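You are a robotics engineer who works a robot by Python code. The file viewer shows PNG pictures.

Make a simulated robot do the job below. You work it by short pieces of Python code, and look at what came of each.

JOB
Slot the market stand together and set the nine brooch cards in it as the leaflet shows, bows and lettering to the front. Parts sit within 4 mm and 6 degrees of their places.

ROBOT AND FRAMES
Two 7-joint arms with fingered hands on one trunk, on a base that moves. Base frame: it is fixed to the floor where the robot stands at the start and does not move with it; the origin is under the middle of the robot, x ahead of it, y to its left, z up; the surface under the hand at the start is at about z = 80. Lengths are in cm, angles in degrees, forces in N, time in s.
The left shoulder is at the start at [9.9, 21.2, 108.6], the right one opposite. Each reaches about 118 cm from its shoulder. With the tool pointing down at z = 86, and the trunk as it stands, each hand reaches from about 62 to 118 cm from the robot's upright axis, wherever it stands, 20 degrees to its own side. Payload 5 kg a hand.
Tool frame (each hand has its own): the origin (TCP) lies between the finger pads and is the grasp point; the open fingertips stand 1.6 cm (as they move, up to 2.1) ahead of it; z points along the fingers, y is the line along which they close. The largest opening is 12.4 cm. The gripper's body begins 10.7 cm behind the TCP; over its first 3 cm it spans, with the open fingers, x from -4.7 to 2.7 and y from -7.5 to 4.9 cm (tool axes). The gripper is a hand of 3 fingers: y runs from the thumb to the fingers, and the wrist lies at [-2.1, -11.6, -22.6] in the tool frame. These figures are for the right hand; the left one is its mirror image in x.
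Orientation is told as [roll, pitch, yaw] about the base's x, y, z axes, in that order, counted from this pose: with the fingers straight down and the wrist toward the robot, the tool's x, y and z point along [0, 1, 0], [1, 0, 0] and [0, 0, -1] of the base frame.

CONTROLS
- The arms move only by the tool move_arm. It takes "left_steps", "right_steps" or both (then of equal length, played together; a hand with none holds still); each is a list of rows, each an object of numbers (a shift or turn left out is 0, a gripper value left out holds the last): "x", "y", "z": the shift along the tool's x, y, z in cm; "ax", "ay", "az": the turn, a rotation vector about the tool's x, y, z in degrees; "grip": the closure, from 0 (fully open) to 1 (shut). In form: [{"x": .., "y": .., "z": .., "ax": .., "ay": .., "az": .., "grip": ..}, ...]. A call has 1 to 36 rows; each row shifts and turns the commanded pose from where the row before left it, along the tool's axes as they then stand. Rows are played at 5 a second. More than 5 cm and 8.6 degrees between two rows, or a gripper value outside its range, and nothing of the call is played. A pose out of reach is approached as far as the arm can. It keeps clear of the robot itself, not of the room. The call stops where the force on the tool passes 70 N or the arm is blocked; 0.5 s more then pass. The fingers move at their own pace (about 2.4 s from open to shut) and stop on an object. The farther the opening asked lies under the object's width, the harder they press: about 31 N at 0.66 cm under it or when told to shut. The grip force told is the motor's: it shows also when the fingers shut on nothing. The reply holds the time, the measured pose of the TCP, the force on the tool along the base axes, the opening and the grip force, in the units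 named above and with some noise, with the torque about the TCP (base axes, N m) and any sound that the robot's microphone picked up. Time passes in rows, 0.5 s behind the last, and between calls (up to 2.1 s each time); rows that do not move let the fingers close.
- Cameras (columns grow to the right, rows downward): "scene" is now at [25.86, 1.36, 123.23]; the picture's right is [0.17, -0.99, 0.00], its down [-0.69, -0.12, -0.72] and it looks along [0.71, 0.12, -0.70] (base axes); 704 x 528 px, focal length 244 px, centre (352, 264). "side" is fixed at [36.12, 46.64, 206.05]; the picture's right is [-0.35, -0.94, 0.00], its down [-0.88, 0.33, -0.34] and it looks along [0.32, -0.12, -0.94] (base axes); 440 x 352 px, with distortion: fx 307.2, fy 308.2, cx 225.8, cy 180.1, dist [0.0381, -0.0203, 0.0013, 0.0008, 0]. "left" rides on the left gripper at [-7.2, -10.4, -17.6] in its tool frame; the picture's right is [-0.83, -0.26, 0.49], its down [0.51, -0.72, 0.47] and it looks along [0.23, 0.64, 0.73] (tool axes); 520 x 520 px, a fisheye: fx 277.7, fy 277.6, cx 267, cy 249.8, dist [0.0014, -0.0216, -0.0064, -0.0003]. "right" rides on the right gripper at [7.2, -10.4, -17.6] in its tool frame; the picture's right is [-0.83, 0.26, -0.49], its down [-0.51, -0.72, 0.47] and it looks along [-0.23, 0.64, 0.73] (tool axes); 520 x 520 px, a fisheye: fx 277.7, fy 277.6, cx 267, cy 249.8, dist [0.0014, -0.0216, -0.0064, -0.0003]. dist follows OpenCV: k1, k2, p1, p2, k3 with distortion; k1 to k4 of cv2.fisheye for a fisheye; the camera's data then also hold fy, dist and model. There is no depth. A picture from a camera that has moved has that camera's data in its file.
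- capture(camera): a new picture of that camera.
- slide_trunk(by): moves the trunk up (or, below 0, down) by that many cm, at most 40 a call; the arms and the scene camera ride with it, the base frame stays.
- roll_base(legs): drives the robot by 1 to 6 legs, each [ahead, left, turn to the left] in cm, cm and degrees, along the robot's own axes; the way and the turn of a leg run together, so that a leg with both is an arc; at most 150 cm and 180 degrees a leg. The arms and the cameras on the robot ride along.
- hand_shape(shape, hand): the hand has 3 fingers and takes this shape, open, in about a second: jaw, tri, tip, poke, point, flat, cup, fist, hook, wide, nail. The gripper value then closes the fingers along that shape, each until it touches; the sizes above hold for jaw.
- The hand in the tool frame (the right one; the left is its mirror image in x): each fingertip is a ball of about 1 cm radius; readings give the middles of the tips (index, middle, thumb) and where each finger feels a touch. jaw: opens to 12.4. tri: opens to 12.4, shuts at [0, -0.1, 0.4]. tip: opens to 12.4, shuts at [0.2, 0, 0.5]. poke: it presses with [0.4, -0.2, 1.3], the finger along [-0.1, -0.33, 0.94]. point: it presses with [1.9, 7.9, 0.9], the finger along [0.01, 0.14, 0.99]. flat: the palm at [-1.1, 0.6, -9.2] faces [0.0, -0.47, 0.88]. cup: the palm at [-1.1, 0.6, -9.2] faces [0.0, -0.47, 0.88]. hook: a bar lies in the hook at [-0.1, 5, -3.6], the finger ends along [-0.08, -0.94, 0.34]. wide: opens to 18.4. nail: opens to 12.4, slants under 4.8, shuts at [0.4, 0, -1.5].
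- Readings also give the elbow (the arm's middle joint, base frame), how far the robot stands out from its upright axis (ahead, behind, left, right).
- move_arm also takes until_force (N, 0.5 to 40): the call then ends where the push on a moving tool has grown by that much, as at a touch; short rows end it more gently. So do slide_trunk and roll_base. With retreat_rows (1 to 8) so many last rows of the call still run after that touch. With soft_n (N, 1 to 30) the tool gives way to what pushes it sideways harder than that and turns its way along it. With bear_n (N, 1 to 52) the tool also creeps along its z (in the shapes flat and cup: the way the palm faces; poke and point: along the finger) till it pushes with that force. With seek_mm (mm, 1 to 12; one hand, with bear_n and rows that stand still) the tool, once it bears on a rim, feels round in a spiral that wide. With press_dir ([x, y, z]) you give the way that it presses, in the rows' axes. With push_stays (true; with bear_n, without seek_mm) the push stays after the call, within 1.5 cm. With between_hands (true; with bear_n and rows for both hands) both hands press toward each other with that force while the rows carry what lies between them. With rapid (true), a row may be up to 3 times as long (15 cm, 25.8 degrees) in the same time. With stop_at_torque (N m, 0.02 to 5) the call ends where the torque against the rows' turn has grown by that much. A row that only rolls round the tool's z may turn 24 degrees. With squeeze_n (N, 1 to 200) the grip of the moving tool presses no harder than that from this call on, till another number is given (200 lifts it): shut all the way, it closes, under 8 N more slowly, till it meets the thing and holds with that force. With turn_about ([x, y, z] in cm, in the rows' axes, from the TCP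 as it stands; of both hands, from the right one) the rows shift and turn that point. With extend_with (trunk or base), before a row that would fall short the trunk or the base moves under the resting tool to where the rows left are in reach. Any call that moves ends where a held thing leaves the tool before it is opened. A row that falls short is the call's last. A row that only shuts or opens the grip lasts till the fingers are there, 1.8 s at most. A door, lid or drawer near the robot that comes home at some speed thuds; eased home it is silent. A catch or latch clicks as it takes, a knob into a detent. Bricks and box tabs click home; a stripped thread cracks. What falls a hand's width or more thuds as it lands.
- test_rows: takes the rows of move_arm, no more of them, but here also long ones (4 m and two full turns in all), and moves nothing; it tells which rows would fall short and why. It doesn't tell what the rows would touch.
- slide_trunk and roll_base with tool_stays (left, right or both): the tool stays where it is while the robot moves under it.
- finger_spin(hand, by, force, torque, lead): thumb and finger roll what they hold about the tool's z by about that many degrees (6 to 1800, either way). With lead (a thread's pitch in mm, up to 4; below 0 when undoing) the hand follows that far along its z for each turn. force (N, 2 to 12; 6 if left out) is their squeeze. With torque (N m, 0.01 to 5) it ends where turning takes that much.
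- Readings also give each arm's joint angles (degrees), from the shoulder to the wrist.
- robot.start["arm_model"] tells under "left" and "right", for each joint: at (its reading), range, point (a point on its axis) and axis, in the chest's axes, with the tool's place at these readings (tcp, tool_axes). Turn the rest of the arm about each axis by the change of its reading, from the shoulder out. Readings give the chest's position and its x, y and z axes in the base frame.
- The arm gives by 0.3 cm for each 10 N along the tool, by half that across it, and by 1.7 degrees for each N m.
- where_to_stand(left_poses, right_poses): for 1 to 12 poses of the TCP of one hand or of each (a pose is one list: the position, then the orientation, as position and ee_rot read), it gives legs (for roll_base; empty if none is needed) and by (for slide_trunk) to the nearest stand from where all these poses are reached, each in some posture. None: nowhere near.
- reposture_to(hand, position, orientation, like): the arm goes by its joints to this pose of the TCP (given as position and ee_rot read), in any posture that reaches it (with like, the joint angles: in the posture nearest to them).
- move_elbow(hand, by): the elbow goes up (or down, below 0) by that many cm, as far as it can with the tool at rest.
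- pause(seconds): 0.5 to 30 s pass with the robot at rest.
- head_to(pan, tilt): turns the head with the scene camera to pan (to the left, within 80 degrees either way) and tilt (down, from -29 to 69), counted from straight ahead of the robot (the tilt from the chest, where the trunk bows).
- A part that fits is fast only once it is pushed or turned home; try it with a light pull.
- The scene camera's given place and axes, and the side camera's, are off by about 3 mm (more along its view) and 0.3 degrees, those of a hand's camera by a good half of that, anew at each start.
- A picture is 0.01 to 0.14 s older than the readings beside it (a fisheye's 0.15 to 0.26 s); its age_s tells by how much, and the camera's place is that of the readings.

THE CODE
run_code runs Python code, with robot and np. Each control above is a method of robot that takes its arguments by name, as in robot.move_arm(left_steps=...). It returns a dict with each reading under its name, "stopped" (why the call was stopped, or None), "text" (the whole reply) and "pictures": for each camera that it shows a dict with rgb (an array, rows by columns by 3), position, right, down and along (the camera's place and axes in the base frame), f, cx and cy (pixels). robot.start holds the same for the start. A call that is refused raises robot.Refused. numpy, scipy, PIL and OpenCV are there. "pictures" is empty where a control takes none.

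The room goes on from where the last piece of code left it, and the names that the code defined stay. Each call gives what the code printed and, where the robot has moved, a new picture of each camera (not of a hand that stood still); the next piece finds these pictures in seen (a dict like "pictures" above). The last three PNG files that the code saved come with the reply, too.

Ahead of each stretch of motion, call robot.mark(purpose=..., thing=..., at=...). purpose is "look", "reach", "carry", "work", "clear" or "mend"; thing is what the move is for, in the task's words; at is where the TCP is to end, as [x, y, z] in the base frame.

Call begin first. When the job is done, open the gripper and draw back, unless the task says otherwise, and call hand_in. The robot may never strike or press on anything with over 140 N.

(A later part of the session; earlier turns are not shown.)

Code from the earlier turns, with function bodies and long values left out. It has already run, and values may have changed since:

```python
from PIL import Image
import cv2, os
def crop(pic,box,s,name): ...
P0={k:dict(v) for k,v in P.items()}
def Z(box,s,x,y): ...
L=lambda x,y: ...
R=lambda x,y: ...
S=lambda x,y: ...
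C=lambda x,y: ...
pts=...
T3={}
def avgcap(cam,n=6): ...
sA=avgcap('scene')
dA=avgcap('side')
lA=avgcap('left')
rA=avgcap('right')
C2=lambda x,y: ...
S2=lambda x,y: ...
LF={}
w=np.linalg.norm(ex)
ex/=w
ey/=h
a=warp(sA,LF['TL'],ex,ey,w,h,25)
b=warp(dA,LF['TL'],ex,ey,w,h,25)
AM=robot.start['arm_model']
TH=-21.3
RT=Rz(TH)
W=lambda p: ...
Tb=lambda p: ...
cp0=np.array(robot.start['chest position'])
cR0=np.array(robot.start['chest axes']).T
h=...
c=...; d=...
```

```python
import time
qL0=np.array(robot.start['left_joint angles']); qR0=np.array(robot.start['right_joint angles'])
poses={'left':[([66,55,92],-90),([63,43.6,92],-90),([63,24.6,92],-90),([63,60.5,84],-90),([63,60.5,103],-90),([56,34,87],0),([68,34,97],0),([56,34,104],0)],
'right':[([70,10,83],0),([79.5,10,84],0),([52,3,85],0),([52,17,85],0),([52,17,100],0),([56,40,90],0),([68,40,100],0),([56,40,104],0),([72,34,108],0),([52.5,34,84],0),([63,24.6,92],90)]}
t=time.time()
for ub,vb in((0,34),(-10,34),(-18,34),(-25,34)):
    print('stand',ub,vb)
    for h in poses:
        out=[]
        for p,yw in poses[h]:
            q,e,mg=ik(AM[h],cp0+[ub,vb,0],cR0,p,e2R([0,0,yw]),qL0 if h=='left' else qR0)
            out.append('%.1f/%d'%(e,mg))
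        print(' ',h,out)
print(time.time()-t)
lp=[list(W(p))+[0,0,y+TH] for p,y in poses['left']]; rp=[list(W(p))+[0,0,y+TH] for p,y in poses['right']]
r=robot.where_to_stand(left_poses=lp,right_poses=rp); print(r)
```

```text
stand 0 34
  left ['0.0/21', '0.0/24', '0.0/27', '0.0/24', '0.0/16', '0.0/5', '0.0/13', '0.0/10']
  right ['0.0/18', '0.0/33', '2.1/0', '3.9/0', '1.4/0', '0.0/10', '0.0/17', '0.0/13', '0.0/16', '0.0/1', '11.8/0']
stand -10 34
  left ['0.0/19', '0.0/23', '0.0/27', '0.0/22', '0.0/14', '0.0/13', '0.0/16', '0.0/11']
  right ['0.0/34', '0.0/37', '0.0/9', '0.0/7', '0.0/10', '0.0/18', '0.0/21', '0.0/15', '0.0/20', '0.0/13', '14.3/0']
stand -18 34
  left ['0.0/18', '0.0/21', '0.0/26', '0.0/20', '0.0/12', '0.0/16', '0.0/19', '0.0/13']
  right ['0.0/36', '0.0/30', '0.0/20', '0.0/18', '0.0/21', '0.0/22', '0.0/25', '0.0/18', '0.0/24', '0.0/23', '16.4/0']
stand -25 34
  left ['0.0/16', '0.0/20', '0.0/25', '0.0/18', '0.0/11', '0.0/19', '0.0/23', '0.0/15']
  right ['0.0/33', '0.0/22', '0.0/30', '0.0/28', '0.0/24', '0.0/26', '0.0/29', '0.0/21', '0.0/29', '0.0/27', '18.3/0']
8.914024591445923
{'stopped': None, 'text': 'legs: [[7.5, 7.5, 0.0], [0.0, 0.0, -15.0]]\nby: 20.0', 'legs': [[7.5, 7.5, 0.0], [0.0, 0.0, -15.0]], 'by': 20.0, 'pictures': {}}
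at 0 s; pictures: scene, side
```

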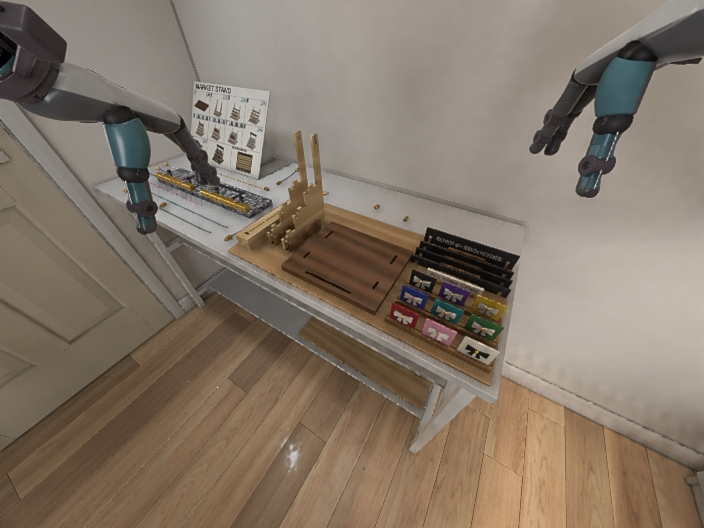

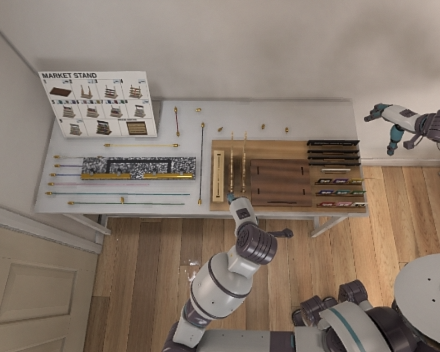

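```python
def rect(c,kind,val,a0,a1,b0,b1,s,name=None,gamma=1.0,step=1,lines=None,grid=False):
    # kind 'z': top view (a=v from a1(left) to a0, b=u), 'v': side view (a=u left->right, b=z), 'u': front view (a=v, b=z)
    if kind=='z': o=W([b1,a1,val]); ex=W([0,-1,0]); ey=W([-1,0,0]); fa=lambda a:(a1-a)*s
    if kind=='v': o=W([a0,val,b1]); ex=W([1,0,0]); ey=[0,0,-1]; fa=lambda a:(a-a0)*s
    if kind=='u': o=W([val,a1,b1]); ex=W([0,-1,0]); ey=[0,0,-1]; fa=lambda a:(a1-a)*s
    fb=lambda b:(b1-b)*s
    a=warp(c,o,ex,ey,a1-a0,b1-b0,s)
    if gamma!=1: a=(255*(a/255.)**gamma).astype(np.uint8)
    im=Image.fromarray(a); d=ImageDraw.Draw(im,'RGBA')
    for x in np.arange(np.ceil(a0/step)*step,a1,step):
        d.line([fa(x),0,fa(x),8],fill=(255,0,0)); d.text((fa(x)+2,8),'%g'%round(x,2),fill=(255,0,0))
        if grid: d.line([fa(x),0,fa(x),im.height],fill=(0,255,255,50))
    for y in np.arange(np.ceil(b0/step)*step,b1,step):
        d.line([0,fb(y),8,fb(y)],fill=(255,0,0)); d.text((10,fb(y)-5),'%g'%round(y,2),fill=(255,0,0))
        if grid: d.line([0,fb(y),im.width,fb(y)],fill=(0,255,255,50))
    if lines:
        for ln in lines: d.line([(fa(p[0]),fb(p[1])) for p in ln],fill=(0,255,0,200))
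    if name: im.save(name)
    return im
rect(sA,'v',49.7,50,78,78,107,35,'a.png',grid=True)
rect(rA,'v',49.7,50,78,78,107,35,'b.png',grid=True)
rect(sA,'u',67,-3,23,78,90,45,'c.png',gamma=.7)
```

```text
at 0 s; pictures: a.png, b.png, c.png
```

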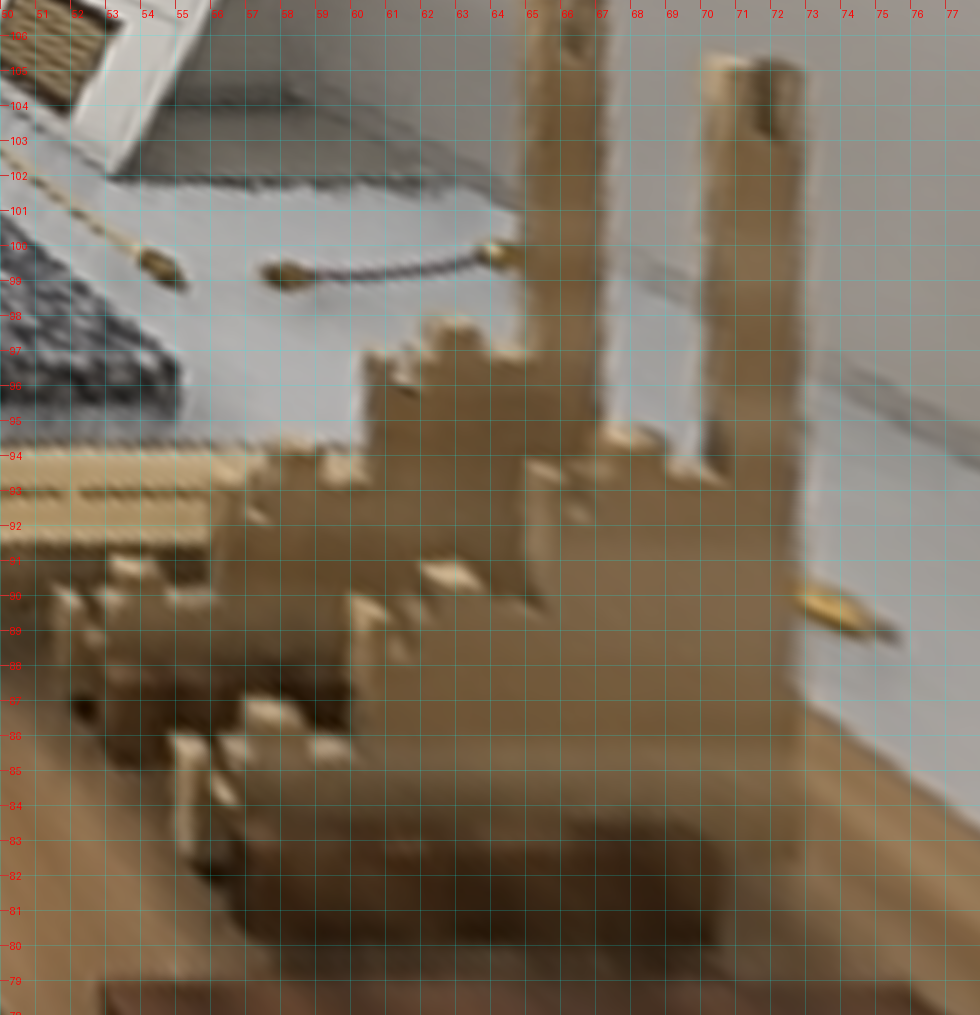

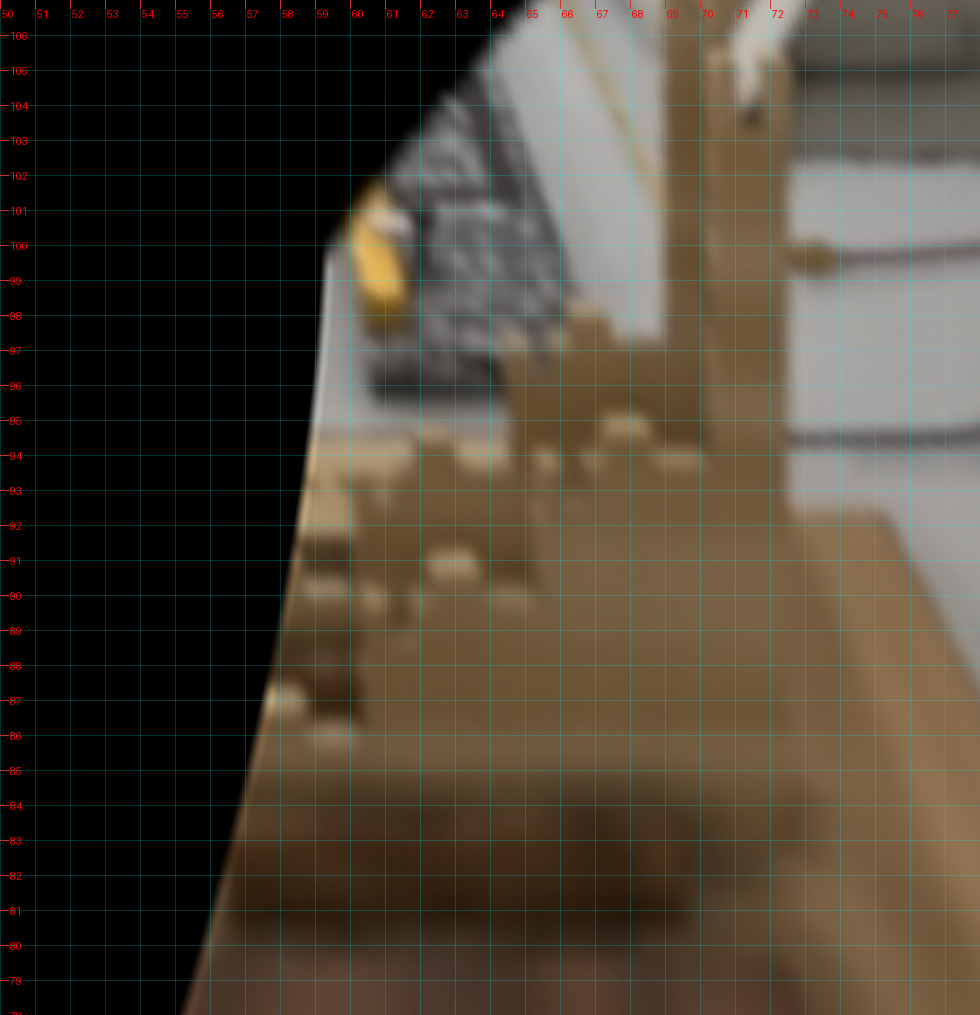

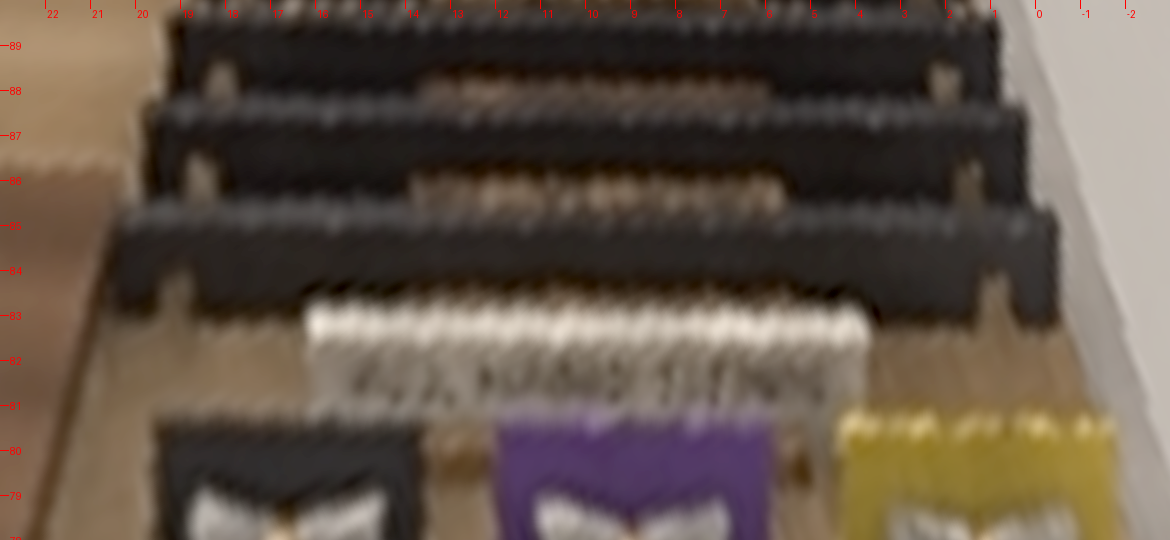

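```python
ST={}
def upd(r):
    for k,v in r.items():
        if k not in('pictures','text'): ST[k]=v
    return r
upd(robot.start)
tgt=W([-12,34,0])[:2]-np.array([-0.13,-0.27]); th=np.radians(TH+0.1)
V=np.array([[np.sin(th),-(1-np.cos(th))],[1-np.cos(th),np.sin(th)]])/th
al=np.linalg.solve(V,tgt); print(al)
robot.mark(purpose='reach',thing='market stand parts on the bench',at=list(W([43.7,67.6,103.7])))
r=upd(robot.roll_base(legs=[[float(al[0]),float(al[1]),TH+0.1]])); print(r['text'])
```

```text
[-5.43150477 36.13190155]
time_s: 3.8
left_position: [65.77, 46.23, 103.8]
left_ee_rot: [0.1, 0.0, -22.1]
left_wrist_force: [-0.3, -0.4, -0.2]
left_moment: [0.03, -0.01, -0.01]
left_finger_gap: 12.34
left_grasp_force: 0.0
left_shape: jaw
left_fingertips: [[-0.87, 7.13, 0.44], [1.61, 7.12, 0.49], [0.04, -7.22, 0.09]]
left_joint angles: [83.5, 67.2, -10.2, 136.2, 74.8, -106.7, 48.1]
left_elbow: [50.54, 86.26, 98.46]
right_position: [54.26, -8.99, 109.2]
right_ee_rot: [-0.1, -0.1, -22.2]
right_wrist_force: [-0.3, -0.4, 0.1]
right_moment: [0.02, -0.04, -0.02]
right_finger_gap: 12.36
right_grasp_force: 0.0
right_shape: jaw
right_fingertips: [[0.88, 7.11, 0.37], [-1.63, 7.25, 0.47], [0.05, -7.18, 0.21]]
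right_joint angles: [113.1, 50.3, -40.1, 123.5, -111.9, 111.2, -124.6]
right_elbow: [19.45, -31.9, 103.81]
trunk travel left (down, up): [-27.5, 28.8]
robot x, y, heading: [1.4, 36.42, -22.1]
stands out: [75.3, 29.7, 74.5, 66.0]
chest position: [9.22, 33.03, 109.82]
chest axes: [[0.7478, -0.3045, -0.59], [0.3773, 0.9261, 0.0004], [0.5462, -0.2229, 0.8074]]
head pan, tilt: [9.6, 44.3]
at 4 s; pictures: scene, right, left, side
```

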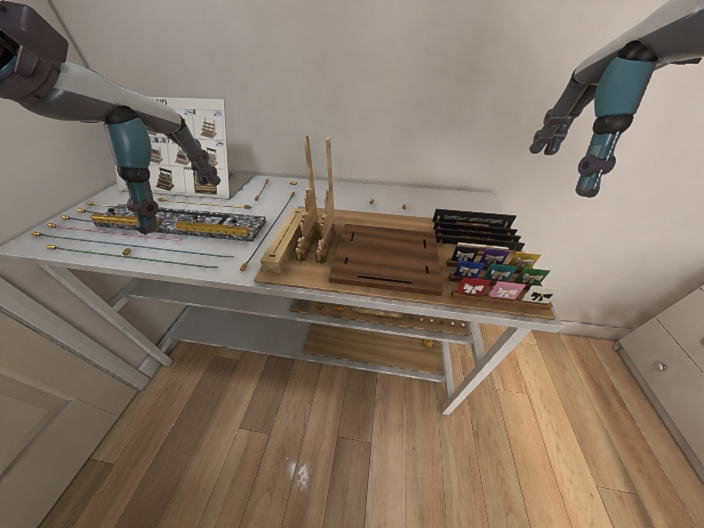

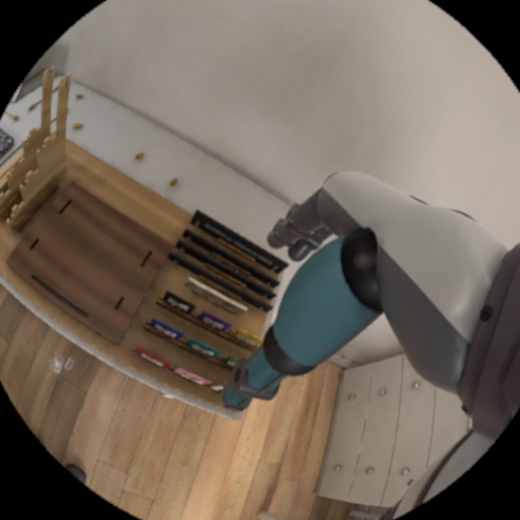

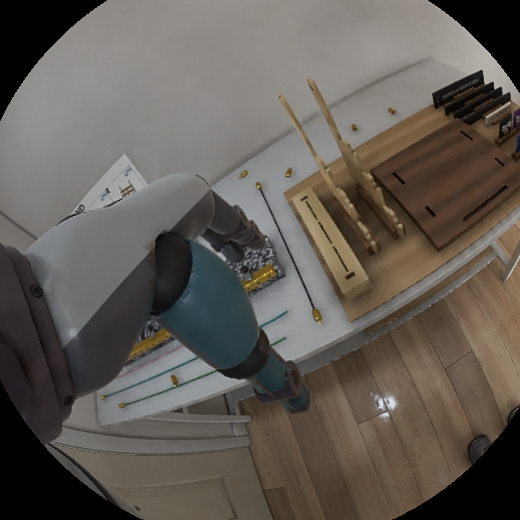

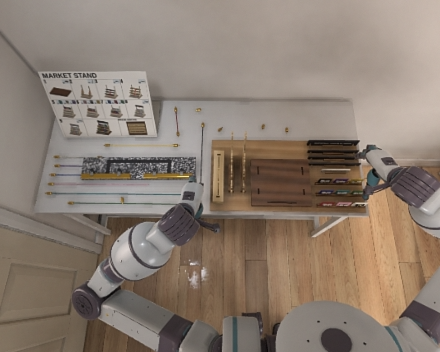

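```python
from scipy.spatial.transform import Slerp
def TR(yaw=0,pitch=0,roll=0): # tool orientation given in the table frame -> base matrix
    return RT@e2R([roll,pitch,yaw])
def pose(h): return np.array(ST[h+'_position'],float),e2R(ST[h+'_ee_rot'])
def tpose(h):
    p,R=pose(h); return Tb(p).round(2),R2e(RT.T@R).round(1)
def chest(): return np.array(ST['chest position']),np.array(ST['chest axes']).T
CAMT={'left':(np.array([-7.2,-10.4,-17.6]),np.array([[-0.83,-0.26,0.49],[0.51,-0.72,0.47],[0.23,0.64,0.73]])),
      'right':(np.array([7.2,-10.4,-17.6]),np.array([[-0.83,0.26,-0.49],[-0.51,-0.72,0.47],[-0.23,0.64,0.73]]))}
for h in CAMT:
    c=P0[h]; Rr=e2R(robot.start[h+'_ee_rot']); p=np.array(robot.start[h+'_position'])
    print((c['position']-p)@Rr,(camR(c)@Rr).round(3)); CAMT[h]=((c['position']-p)@Rr,camR(c)@Rr)
def vcam(h,p,R):
    c=dict(P0[h]); o,M=CAMT[h]; c['position']=p+R@o; A=M@R.T; c['right'],c['down'],c['along']=A; return c
mask=np.ones((520,520),np.uint8)
cv2.fillPoly(mask,[np.array([[0,235],[30,240],[70,210],[180,168],[215,180],[272,235],[250,270],[265,330],[310,385],[315,415],[285,415],[215,375],[150,325],[80,400],[50,450],[0,400]])],0)
yy,xx=np.mgrid[:520,:520]; mask[np.hypot(xx-267,yy-250)>285]=0
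gi,gj=np.meshgrid(np.linspace(0,1,12),np.linspace(0.1,1,8))
LP=LF['TL']+gi[...,None]*(LF['TR']-LF['TL'])+gj[...,None]*(LF['BR']-LF['TR'])
rng=np.random.default_rng(0); res=[]
for i in range(30000):
    p=np.array([rng.uniform(55,85),rng.uniform(80,120),rng.uniform(98,125)]); yw=rng.uniform(-40,50); pt=rng.uniform(-45,0)
    Rr=TR(yw,pt); c=vcam('left',W(p),Rr); uv=proj(c,LP); q=np.clip(uv.round().astype(int),-1,520)
    ok=(q>=0).all(-1)&(q<520).all(-1)
    if not ok.all(): continue
    if mask[q[...,1],q[...,0]].mean()<0.97: continue
    area=np.abs(np.cross(uv[4:,1:][:-1]-uv[4:,:-1][:-1],uv[5:,:-1]-uv[4:-1,:-1])).mean()
    res.append((area,p,yw,pt))
res.sort(key=lambda a:-a[0]); cp,cR=chest()
for a,p,yw,pt in res[:14]:
    q,e,mg=ik(AM['left'],cp,cR,W(p),TR(yw,pt),qL0); print(round(a**.5/3.8,1),p.round(0),round(yw),round(pt),round(e,1),round(mg),q.round(0))
```

```text
[ -7.33 -10.45 -17.81] [[-0.829 -0.261  0.495]
 [ 0.508 -0.723  0.469]
 [ 0.235  0.64   0.732]]
[  7.25 -10.45 -17.7 ] [[-0.83   0.261 -0.493]
 [-0.507 -0.721  0.473]
 [-0.232  0.642  0.731]]
6.5 [ 71. 104.  98.] 45 -31 0.0 40 [ 76.  69. -22.  98.  17. -75.  59.]
6.5 [ 67. 118.  99.] 23 -11 0.0 46 [ 86.  71. -16.  69.  58. -69.   7.]
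6.4 [ 69. 104.  98.] 43 -40 0.0 40 [ 63.  72. -15. 104.   9. -68.  67.]
6.4 [ 71. 104. 100.] 42 -37 0.0 44 [ 72.  69. -19. 100.  13. -70.  60.]
6.3 [ 72. 105. 101.] 46 -29 0.0 38 [ 84.  67. -25.  93.  19. -77.  55.]
6.3 [ 74. 105. 102.] 45 -30 0.0 40 [ 86.  65. -26.  91.  18. -75.  53.]
6.3 [ 65. 118.  98.] 23 -12 0.0 49 [ 76.  75. -11.  74.  61. -66.  10.]
6.3 [ 69. 111. 101.] 34 -17 0.0 44 [ 82.  72. -18.  84.  45. -71.  32.]
6.3 [ 67. 108.  99.] 45 -8 0.0 29 [ 90.  71. -27.  85.  42. -86.  44.]
6.3 [ 65. 112.  98.] 30 -15 0.0 50 [ 68.  79. -11.  86.  54. -65.  30.]
6.3 [ 65. 115. 100.] 28 -11 0.0 45 [ 80.  75. -15.  78.  55. -70.  20.]
6.3 [ 74. 104. 102.] 49 -29 0.0 35 [ 88.  64. -28.  91.  16. -80.  56.]
6.3 [ 66. 116. 100.] 26 -15 0.0 51 [ 74.  76. -11.  80.  57. -64.  19.]
6.3 [ 67. 113. 101.] 30 -14 0.0 44 [ 83.  73. -17.  80.  50. -71.  25.]
at 4 s; pictures: none, as the robot has not moved
```

```python
def path_rows(p0,Rs,wps,vmax=4.0,wmax=7.5,ease=True,blend=3.0):
    """wps: list of (pos(base),R). returns rows following a corner-rounded path with eased ends"""
    Ps=[np.array(p0)]+[np.array(w[0],float) for w in wps]; Rl=[Rs]+[w[1] for w in wps]
    cost=[max(np.linalg.norm(Ps[i+1]-Ps[i])/vmax,np.degrees(Rot.from_matrix(Rl[i+1]@Rl[i].T).magnitude())/wmax,1e-3) for i in range(len(wps))]
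    S=np.r_[0,np.cumsum(cost)]; tot=S[-1]
    n=int(np.ceil(tot+(1.6 if ease and tot>1 else 0)-1e-6)); n=max(n,1)
    wv=np.ones(n)
    if ease and n>=3: wv[0]=0.55; wv[-1]=0.3; wv[-2]=min(wv[-2],0.7)
    s=np.cumsum(wv)/wv.sum()*tot
    sl=Slerp(S,Rot.from_matrix(np.array(Rl))); PP=np.array(Ps)
    out=[]
    for x in s:
        x=min(x,tot); out.append((np.array([np.interp(x,S,PP[:,k]) for k in range(3)]),sl(x).as_matrix()))
    return out
def to_rows(p,Rr,seq,grip=None):
    rows=[]
    for i,(q,Q) in enumerate(seq):
        d=Rr.T@(q-p); a=np.degrees(Rot.from_matrix(Rr.T@Q).as_rotvec())
        row=dict(x=float(d[0]),y=float(d[1]),z=float(d[2]),ax=float(a[0]),ay=float(a[1]),az=float(a[2]))
        rows.append(row); p,Rr=q,Q
    if grip is not None and rows: rows[0]['grip']=float(grip)
    return rows
def brief(r,h):
    p,e=tpose(h)
    print('t=%.1f'%r['time_s'],h,'T',p,e,'F',Tb(r[h+'_wrist_force']).round(1),'M',Tb(r[h+'_moment']).round(2),'gap',r[h+'_finger_gap'],'gf',r[h+'_grasp_force'],'stop:',r['stopped'])
    ex={k:v for k,v in r.items() if k not in robot.start and k not in('pictures','text')}
    if ex: print('   ',ex)
CMD={}
def go(h,wps,grip=None,vmax=4.0,wmax=7.5,hold=0,test=False,frm=None,ease=True,**kw):
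    p,Rr=frm if frm is not None else pose(h)
    seq=path_rows(p,Rr,[(W(w[0]),w[1]) for w in wps],vmax,wmax,ease)
    rows=to_rows(p,Rr,seq,grip)+[{'x':0.}]*hold
    if test:
        print(len(rows),robot.test_rows(**{h+'_steps':rows})['text']); return
    while rows:
        r=upd(robot.move_arm(**{h+'_steps':rows[:36]},**kw)); rows=rows[36:]
        if r['stopped']: break
    CMD[h]=seq[-1]; brief(r,h); return r
look=([67,112,100],TR(32,-15))
q,e,mg=ik(AM['left'],cp,cR,W(look[0]),look[1],qL0); print([Tb(cp+cR@x).round(0) for x in fk(AM['left'],q,True)[2]])
go('left',[look],test=True)
robot.mark(purpose='look',thing='leaflet',at=list(W(look[0])))
r=go('left',[look]); print(r['text'])
lB=avgcap('left',6)
ex=LF['TR']-LF['TL']; w=np.linalg.norm(ex); ex/=w; ey=LF['BR']-LF['TR']; h=np.linalg.norm(ey); ey/=h
Image.fromarray(warp(lB,LF['TL']-ex-ey,ex,ey,w+2,h+2,32)).save('a.png')
```

```text
[array([ -2.,  47., 109.]), array([ -1.,  55., 109.]), array([  1.,  69., 106.]), array([ 11., 101., 101.]), array([ 24., 104., 106.]), array([ 51., 105., 119.]), array([ 55., 107., 115.])]
15 every row is in reach
left fingertips at the last pose, as now bent (base frame): [[110.2, 80.5, 101.3], [109.8, 82.9, 101.2], [96.4, 78.8, 97.8]]
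t=7.3 left T [ 67.04 112.13  99.78] [ -0.2 -14.6  32.2] F [-0.3 -0.6  0.3] M [-0.01  0.03  0.  ] gap 12.37 gf 0.0 stop: None
    {"left joints allow a turn about the tool's z of": [110.0, -80.0]}
time_s: 7.3
left_position: [103.19, 80.12, 99.78]
left_ee_rot: [-0.2, -14.6, 10.9]
left_wrist_force: [-0.5, -0.5, 0.3]
left_moment: [0.0, 0.03, 0.0]
left_finger_gap: 12.37
left_grasp_force: 0.0
left_shape: jaw
left_fingertips: [[-0.87, 7.13, 0.44], [1.57, 7.22, 0.5], [0.04, -7.22, 0.09]]
left_joint angles: [76.0, 70.6, -9.0, 84.0, 45.3, -73.1, 27.1]
left_elbow: [47.93, 88.49, 98.34]
right_position: [54.29, -8.94, 109.2]
right_ee_rot: [-0.1, -0.1, -22.2]
right_wrist_force: [0.0, -0.6, 0.5]
right_moment: [0.02, 0.0, -0.03]
right_finger_gap: 12.36
right_grasp_force: 0.1
right_shape: jaw
right_fingertips: [[0.88, 7.11, 0.37], [-1.63, 7.25, 0.47], [0.05, -7.18, 0.21]]
right_joint angles: [113.2, 50.3, -40.1, 123.4, -111.9, 111.3, -124.6]
right_elbow: [19.34, -32.12, 103.75]
left joints allow a turn about the tool's z of: [110.0, -80.0]
trunk travel left (down, up): [-27.5, 28.8]
robot x, y, heading: [1.41, 36.44, -22.1]
stands out: [85.4, 29.7, 85.9, 65.9]
chest position: [9.41, 33.08, 109.71]
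chest axes: [[0.7472, -0.3045, -0.5907], [0.3774, 0.9261, 0.0001], [0.547, -0.223, 0.8069]]
head pan, tilt: [9.6, 44.3]
at 7 s; pictures: scene, left, side, a.png
```

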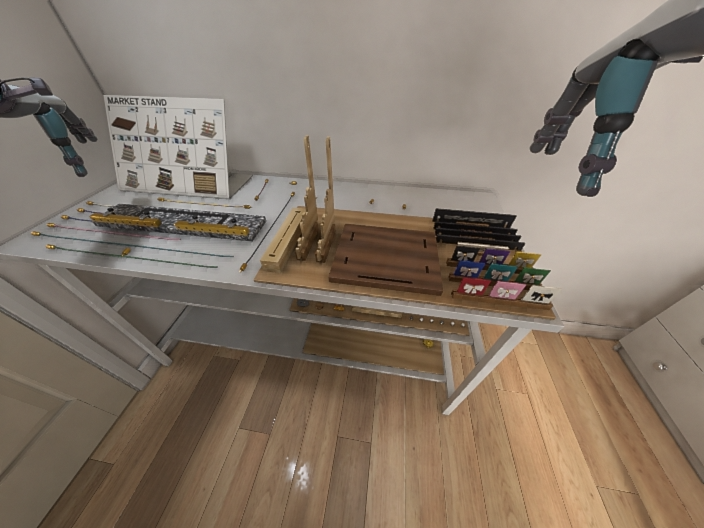

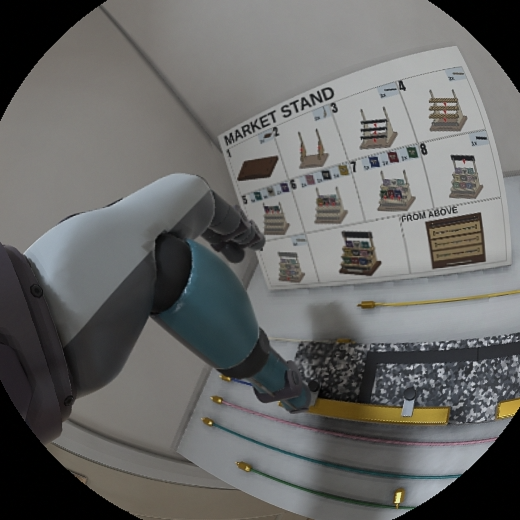

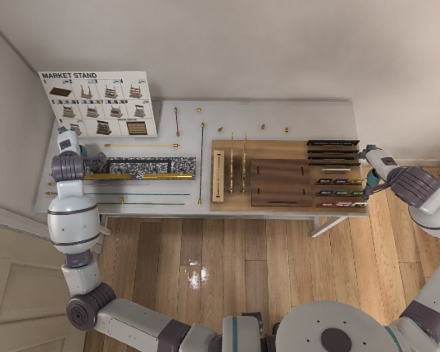

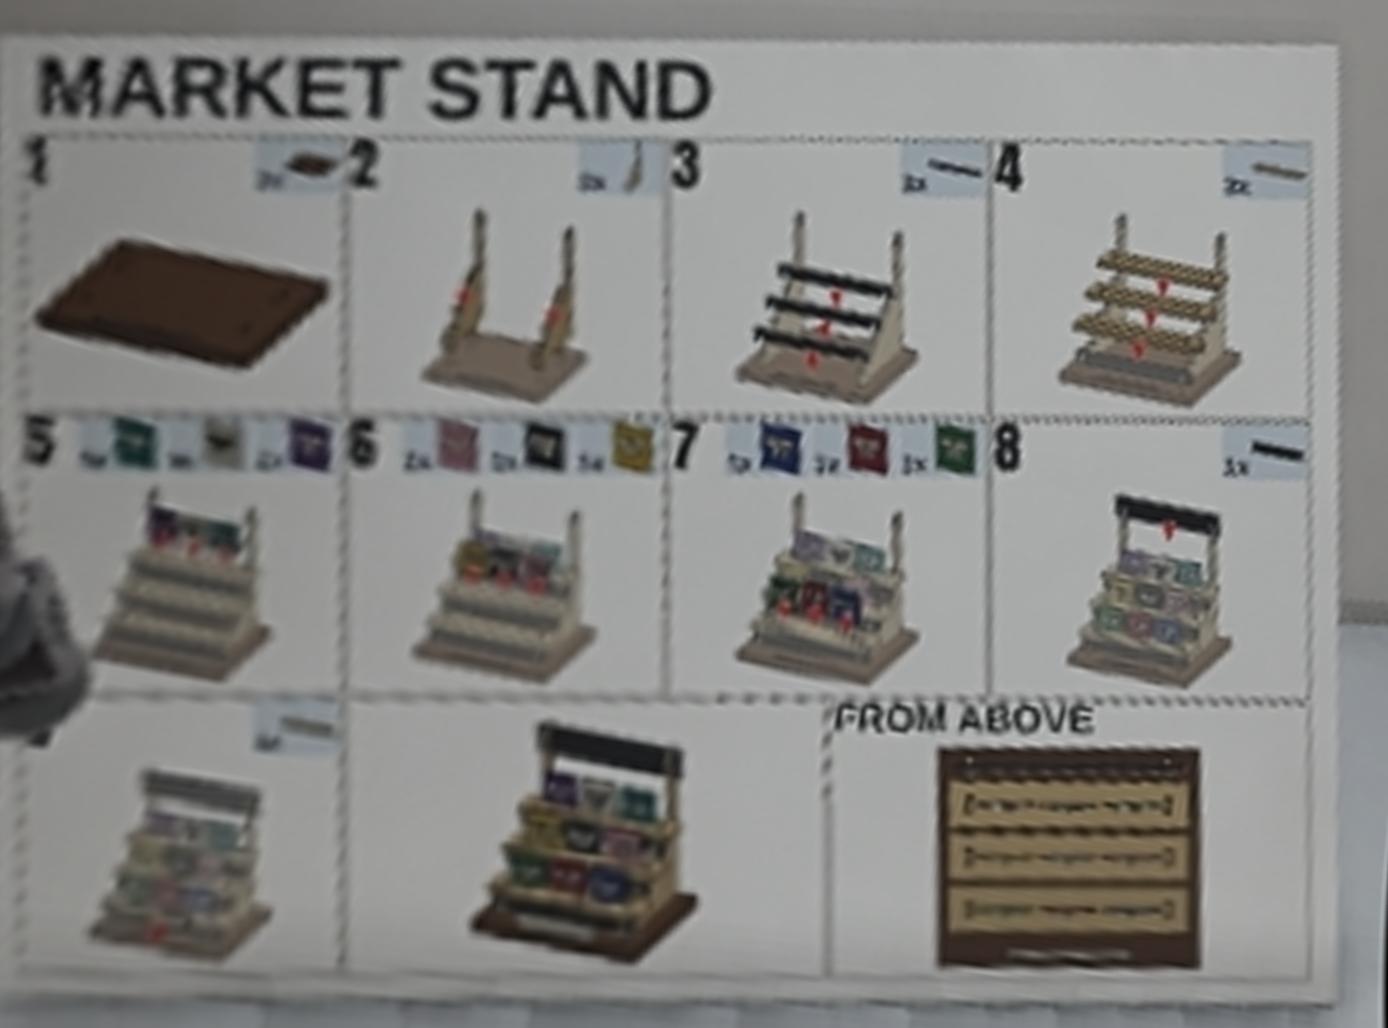

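```python
lB=avgcap('left',12)
o=LF['TL']-ex-ey
a=warp(lB,o+ex*13+ey*21.5,ex,ey,26,9.5,55); a=np.clip(a.astype(float)*1.6,0,255).astype(np.uint8); Image.fromarray(a).save('a.png')
a=warp(lB,o+ex*2+ey*13,ex,ey,38,9,40); a=np.clip(a.astype(float)*1.6,0,255).astype(np.uint8); Image.fromarray(a).save('b.png')
a=warp(lB,o+ex*11+ey*4.5,ex,ey,30,9,50); a=np.clip(a.astype(float)*1.6,0,255).astype(np.uint8); Image.fromarray(a).save('c.png')
sB=avgcap('scene',6); rB=avgcap('right',6); dB=avgcap('side',6)
```

```text
at 7 s; pictures: a.png, b.png, c.png
```

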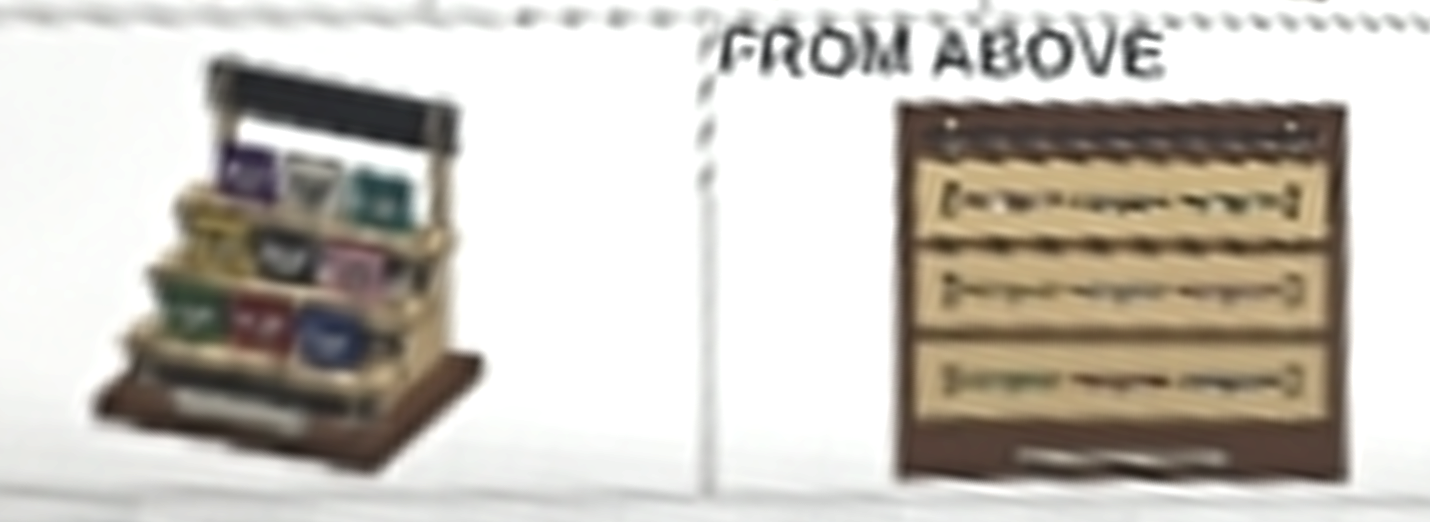

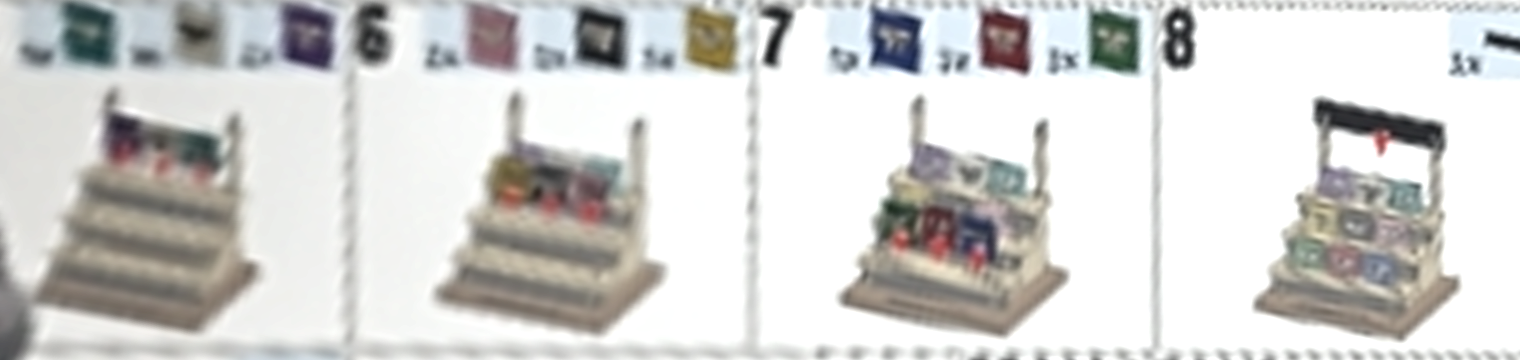

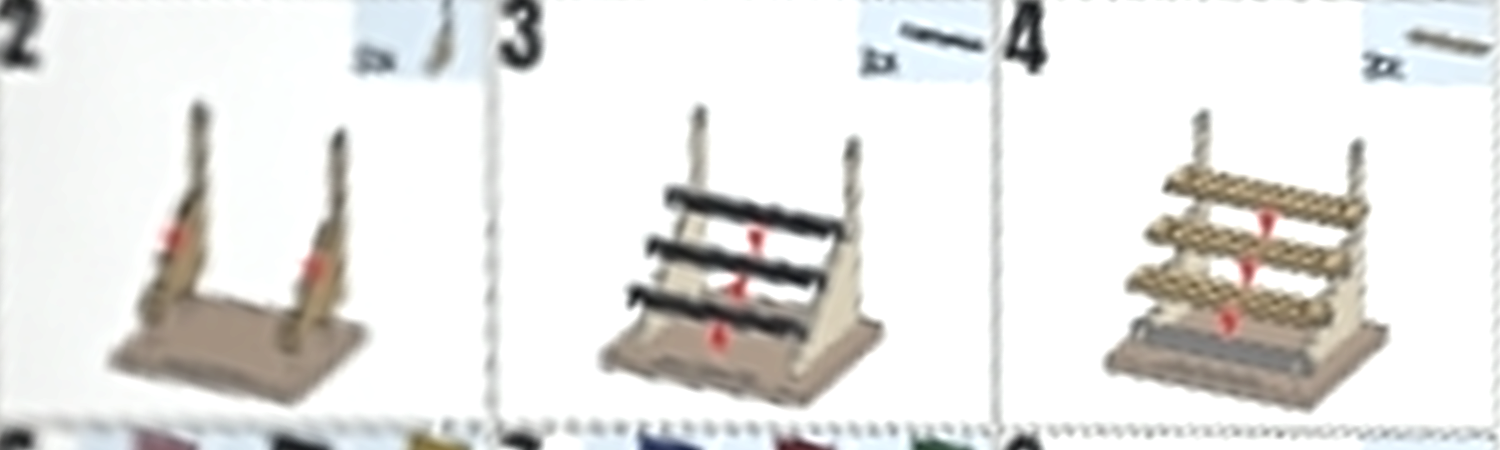

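```python
def RL(lean,yaw): return RT@Ry(-lean)@e2R([0,0,yaw])
cp,cR=chest()
for lean in(0,15,25,35):
    out=[]
    for p in([62,50,101],[67.3,50,91.3],[67.3,55,91.3],[65,24.6,92],[65,43.6,92],[60,24.6,104]):
        q,e,mg=ik(AM['left'],cp,cR,W(p),RL(lean,-90),qL0); out.append('%.1f/%d'%(e,mg))
    print(lean,out,q.round(0))
for i in range(4):
    r=robot.capture(camera='left'); c=r['pictures']['left']; print(c['position'],c['along'],r.get('left_position'),r.get('left_ee_rot'))
print(r['text'])
for i in range(3):
    r=robot.capture(camera='scene'); c=r['pictures']['scene']; print(c['position'],c['along'])
rect(rB,'z',82.6,18,50,48,75,32,'a.png')
rect(sB,'z',82.6,18,50,48,75,32,'b.png')
rect(lA,'z',82.6,18,50,48,75,32,'c.png')
```

```text
0 ['0.0/17', '0.0/20', '0.0/19', '0.0/26', '0.0/22', '0.0/22'] [114.  19. -49.  93.  91. -92. -19.]
15 ['0.0/24', '0.0/28', '0.0/27', '0.0/32', '0.0/29', '0.0/27'] [113.  21. -49. 103.  81. -88. -21.]
25 ['0.0/28', '0.0/34', '0.0/33', '0.0/36', '0.0/34', '0.0/30'] [112.  23. -50. 109.  73. -85. -22.]
35 ['0.0/26', '0.0/32', '0.0/33', '0.0/33', '0.0/28', '0.0/29'] [111.  25. -51. 115.  65. -81. -22.]
[ 90.21  70.25 114.26] [ 0.7474  0.3766 -0.5472] None None
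[ 90.21  70.25 114.26] [ 0.7474  0.3766 -0.5472] None None
[ 90.21  70.25 114.26] [ 0.7474  0.3766 -0.5472] None None
[ 90.21  70.25 114.26] [ 0.7474  0.3766 -0.5472] None None
taken
[ 26.15  27.73 123.13] [ 0.6984 -0.1559 -0.6985]
[ 26.15  27.73 123.13] [ 0.6984 -0.1559 -0.6985]
[ 26.15  27.73 123.13] [ 0.6984 -0.1559 -0.6985]
at 7 s; pictures: a.png, b.png, c.png
```

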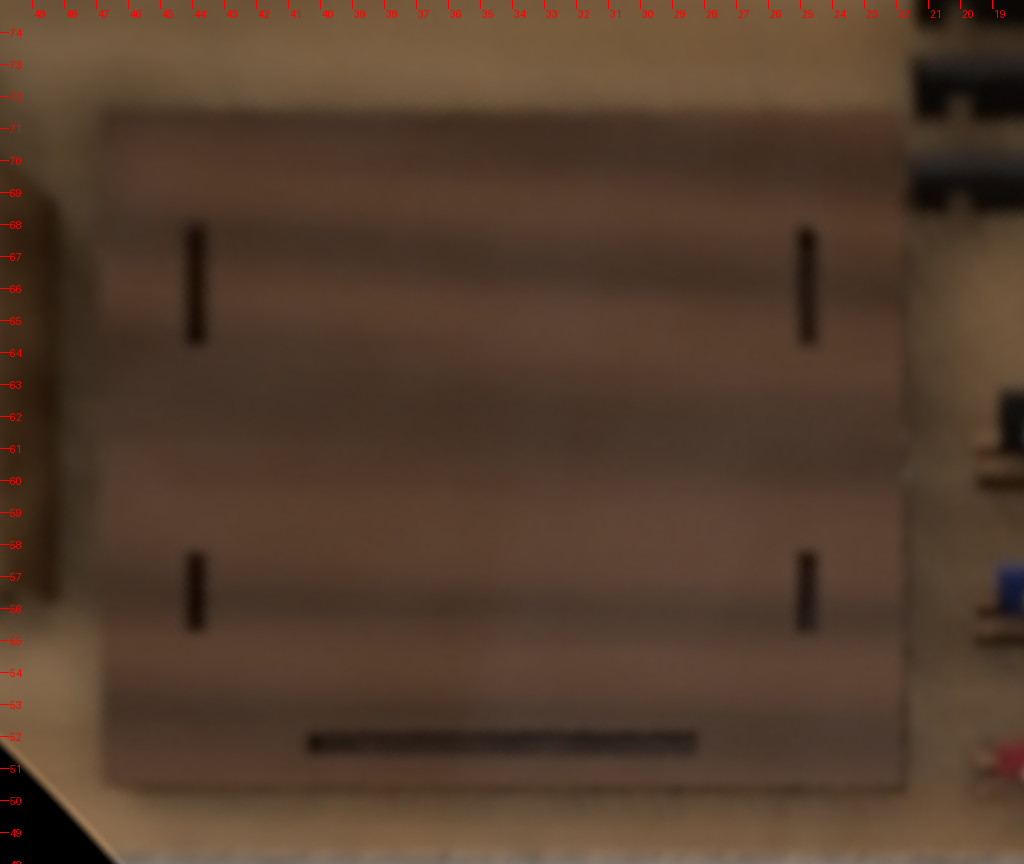

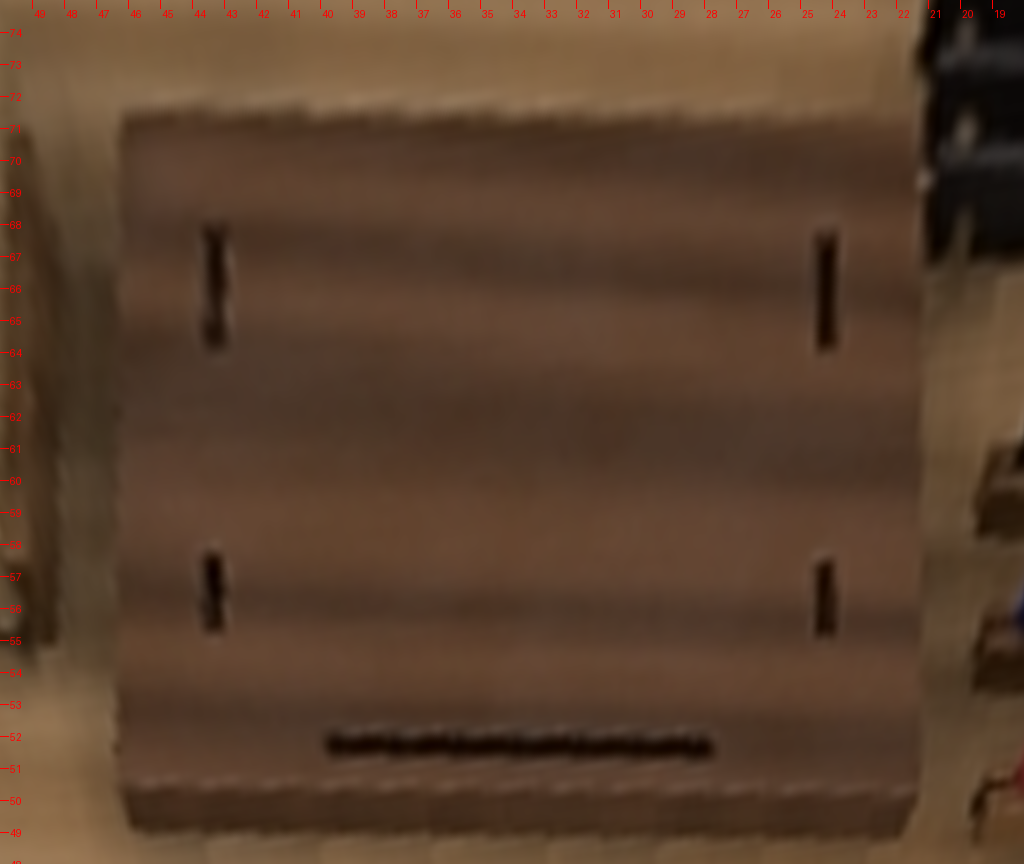

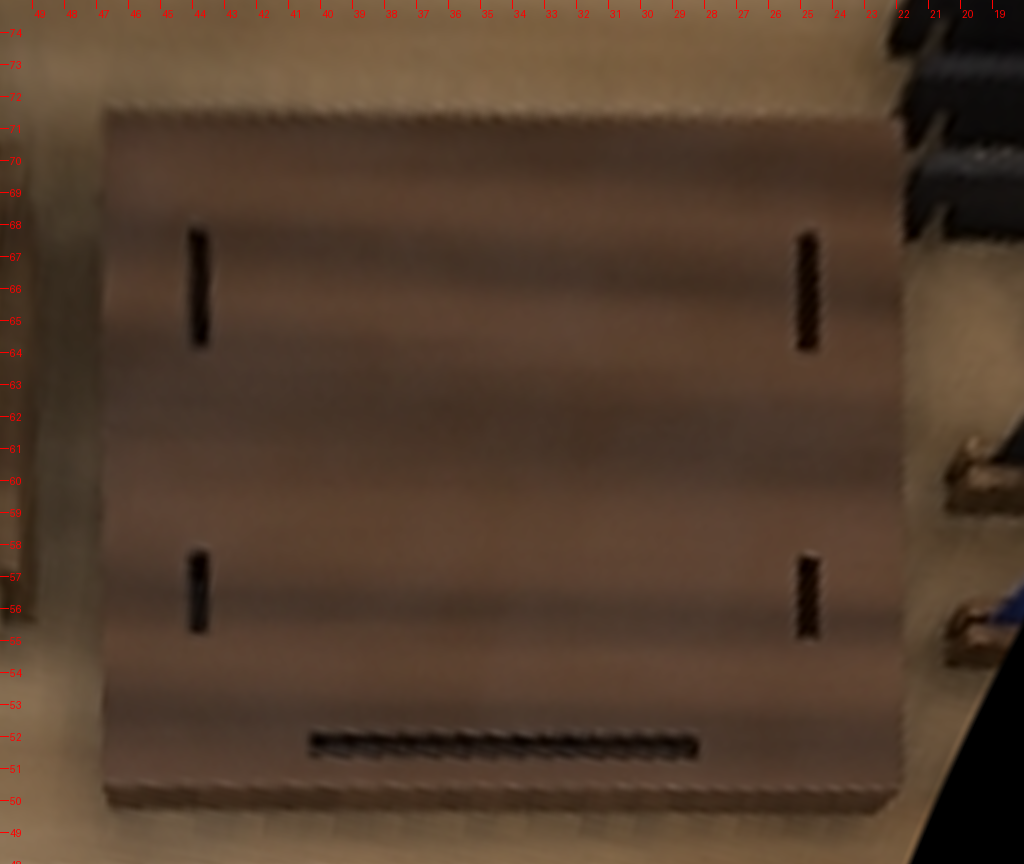

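```python
DB={'sA':sA,'dA':dA,'lA':lA,'rA':rA,'lB':lB,'sB':sB,'rB':rB,'dB':dB}
def snap(name,cam,n=5):
    c=avgcap(cam,n); DB[name]=c
    if cam in('left','right'): c['tcp']=pose(cam); c['tips']=ST[cam+'_fingertips']
    c['cam']=cam
    return c
for k in DB: DB[k]['cam']={'s':'scene','d':'side','l':'left','r':'right'}[k[0]]
RG=RL(25,-90)
robot.mark(purpose='reach',thing='side frame',at=list(W([67.3,50,91.3])))
r=go('left',[([60,66,101],RG)],grip=0.76,wmax=8)
print(r['text'])
lC=snap('lC','left')
zoom(lC,(0,0,520,520),2.2,'a.png',20)
```

```text
t=11.2 left T [ 59.88  66.   100.89] [ 25.3  -0.1 -90.2] F [-0.2 -0.2 -1. ] M [-0.01  0.01  0.04] gap 2.99 gf 0.0 stop: None
    {"left joints allow a turn about the tool's z of": [140.0, -200.0]}
time_s: 11.2
left_position: [79.76, 39.74, 100.89]
left_ee_rot: [25.3, -0.1, -111.5]
left_wrist_force: [-0.3, -0.1, -1.0]
left_moment: [-0.01, 0.01, 0.04]
left_finger_gap: 2.99
left_grasp_force: 0.0
left_shape: jaw
left_fingertips: [[-0.82, 2.43, 0.43], [1.53, 2.44, 0.46], [-0.02, -2.68, 0.29]]
left_joint angles: [87.3, 57.8, -20.0, 108.6, 96.6, -88.2, -57.2]
left_elbow: [54.97, 80.56, 95.02]
right_position: [54.28, -8.78, 109.2]
right_ee_rot: [-0.1, 0.0, -22.2]
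right_wrist_force: [0.4, -0.1, 0.6]
right_moment: [0.02, -0.03, 0.0]
right_finger_gap: 12.36
right_grasp_force: 0.1
right_shape: jaw
right_fingertips: [[0.88, 7.11, 0.37], [-1.63, 7.25, 0.47], [0.05, -7.18, 0.21]]
right_joint angles: [112.7, 50.4, -40.2, 123.6, -112.1, 111.0, -124.6]
right_elbow: [19.19, -32.0, 104.08]
left joints allow a turn about the tool's z of: [140.0, -200.0]
trunk travel left (down, up): [-27.5, 28.8]
robot x, y, heading: [1.41, 36.44, -22.1]
stands out: [75.3, 29.7, 70.5, 66.0]
chest position: [9.28, 33.08, 110.04]
chest axes: [[0.749, -0.3052, -0.5882], [0.3773, 0.9261, 0.0], [0.5447, -0.2219, 0.8087]]
head pan, tilt: [9.6, 44.3]
at 11 s; pictures: scene, left, side, a.png
```

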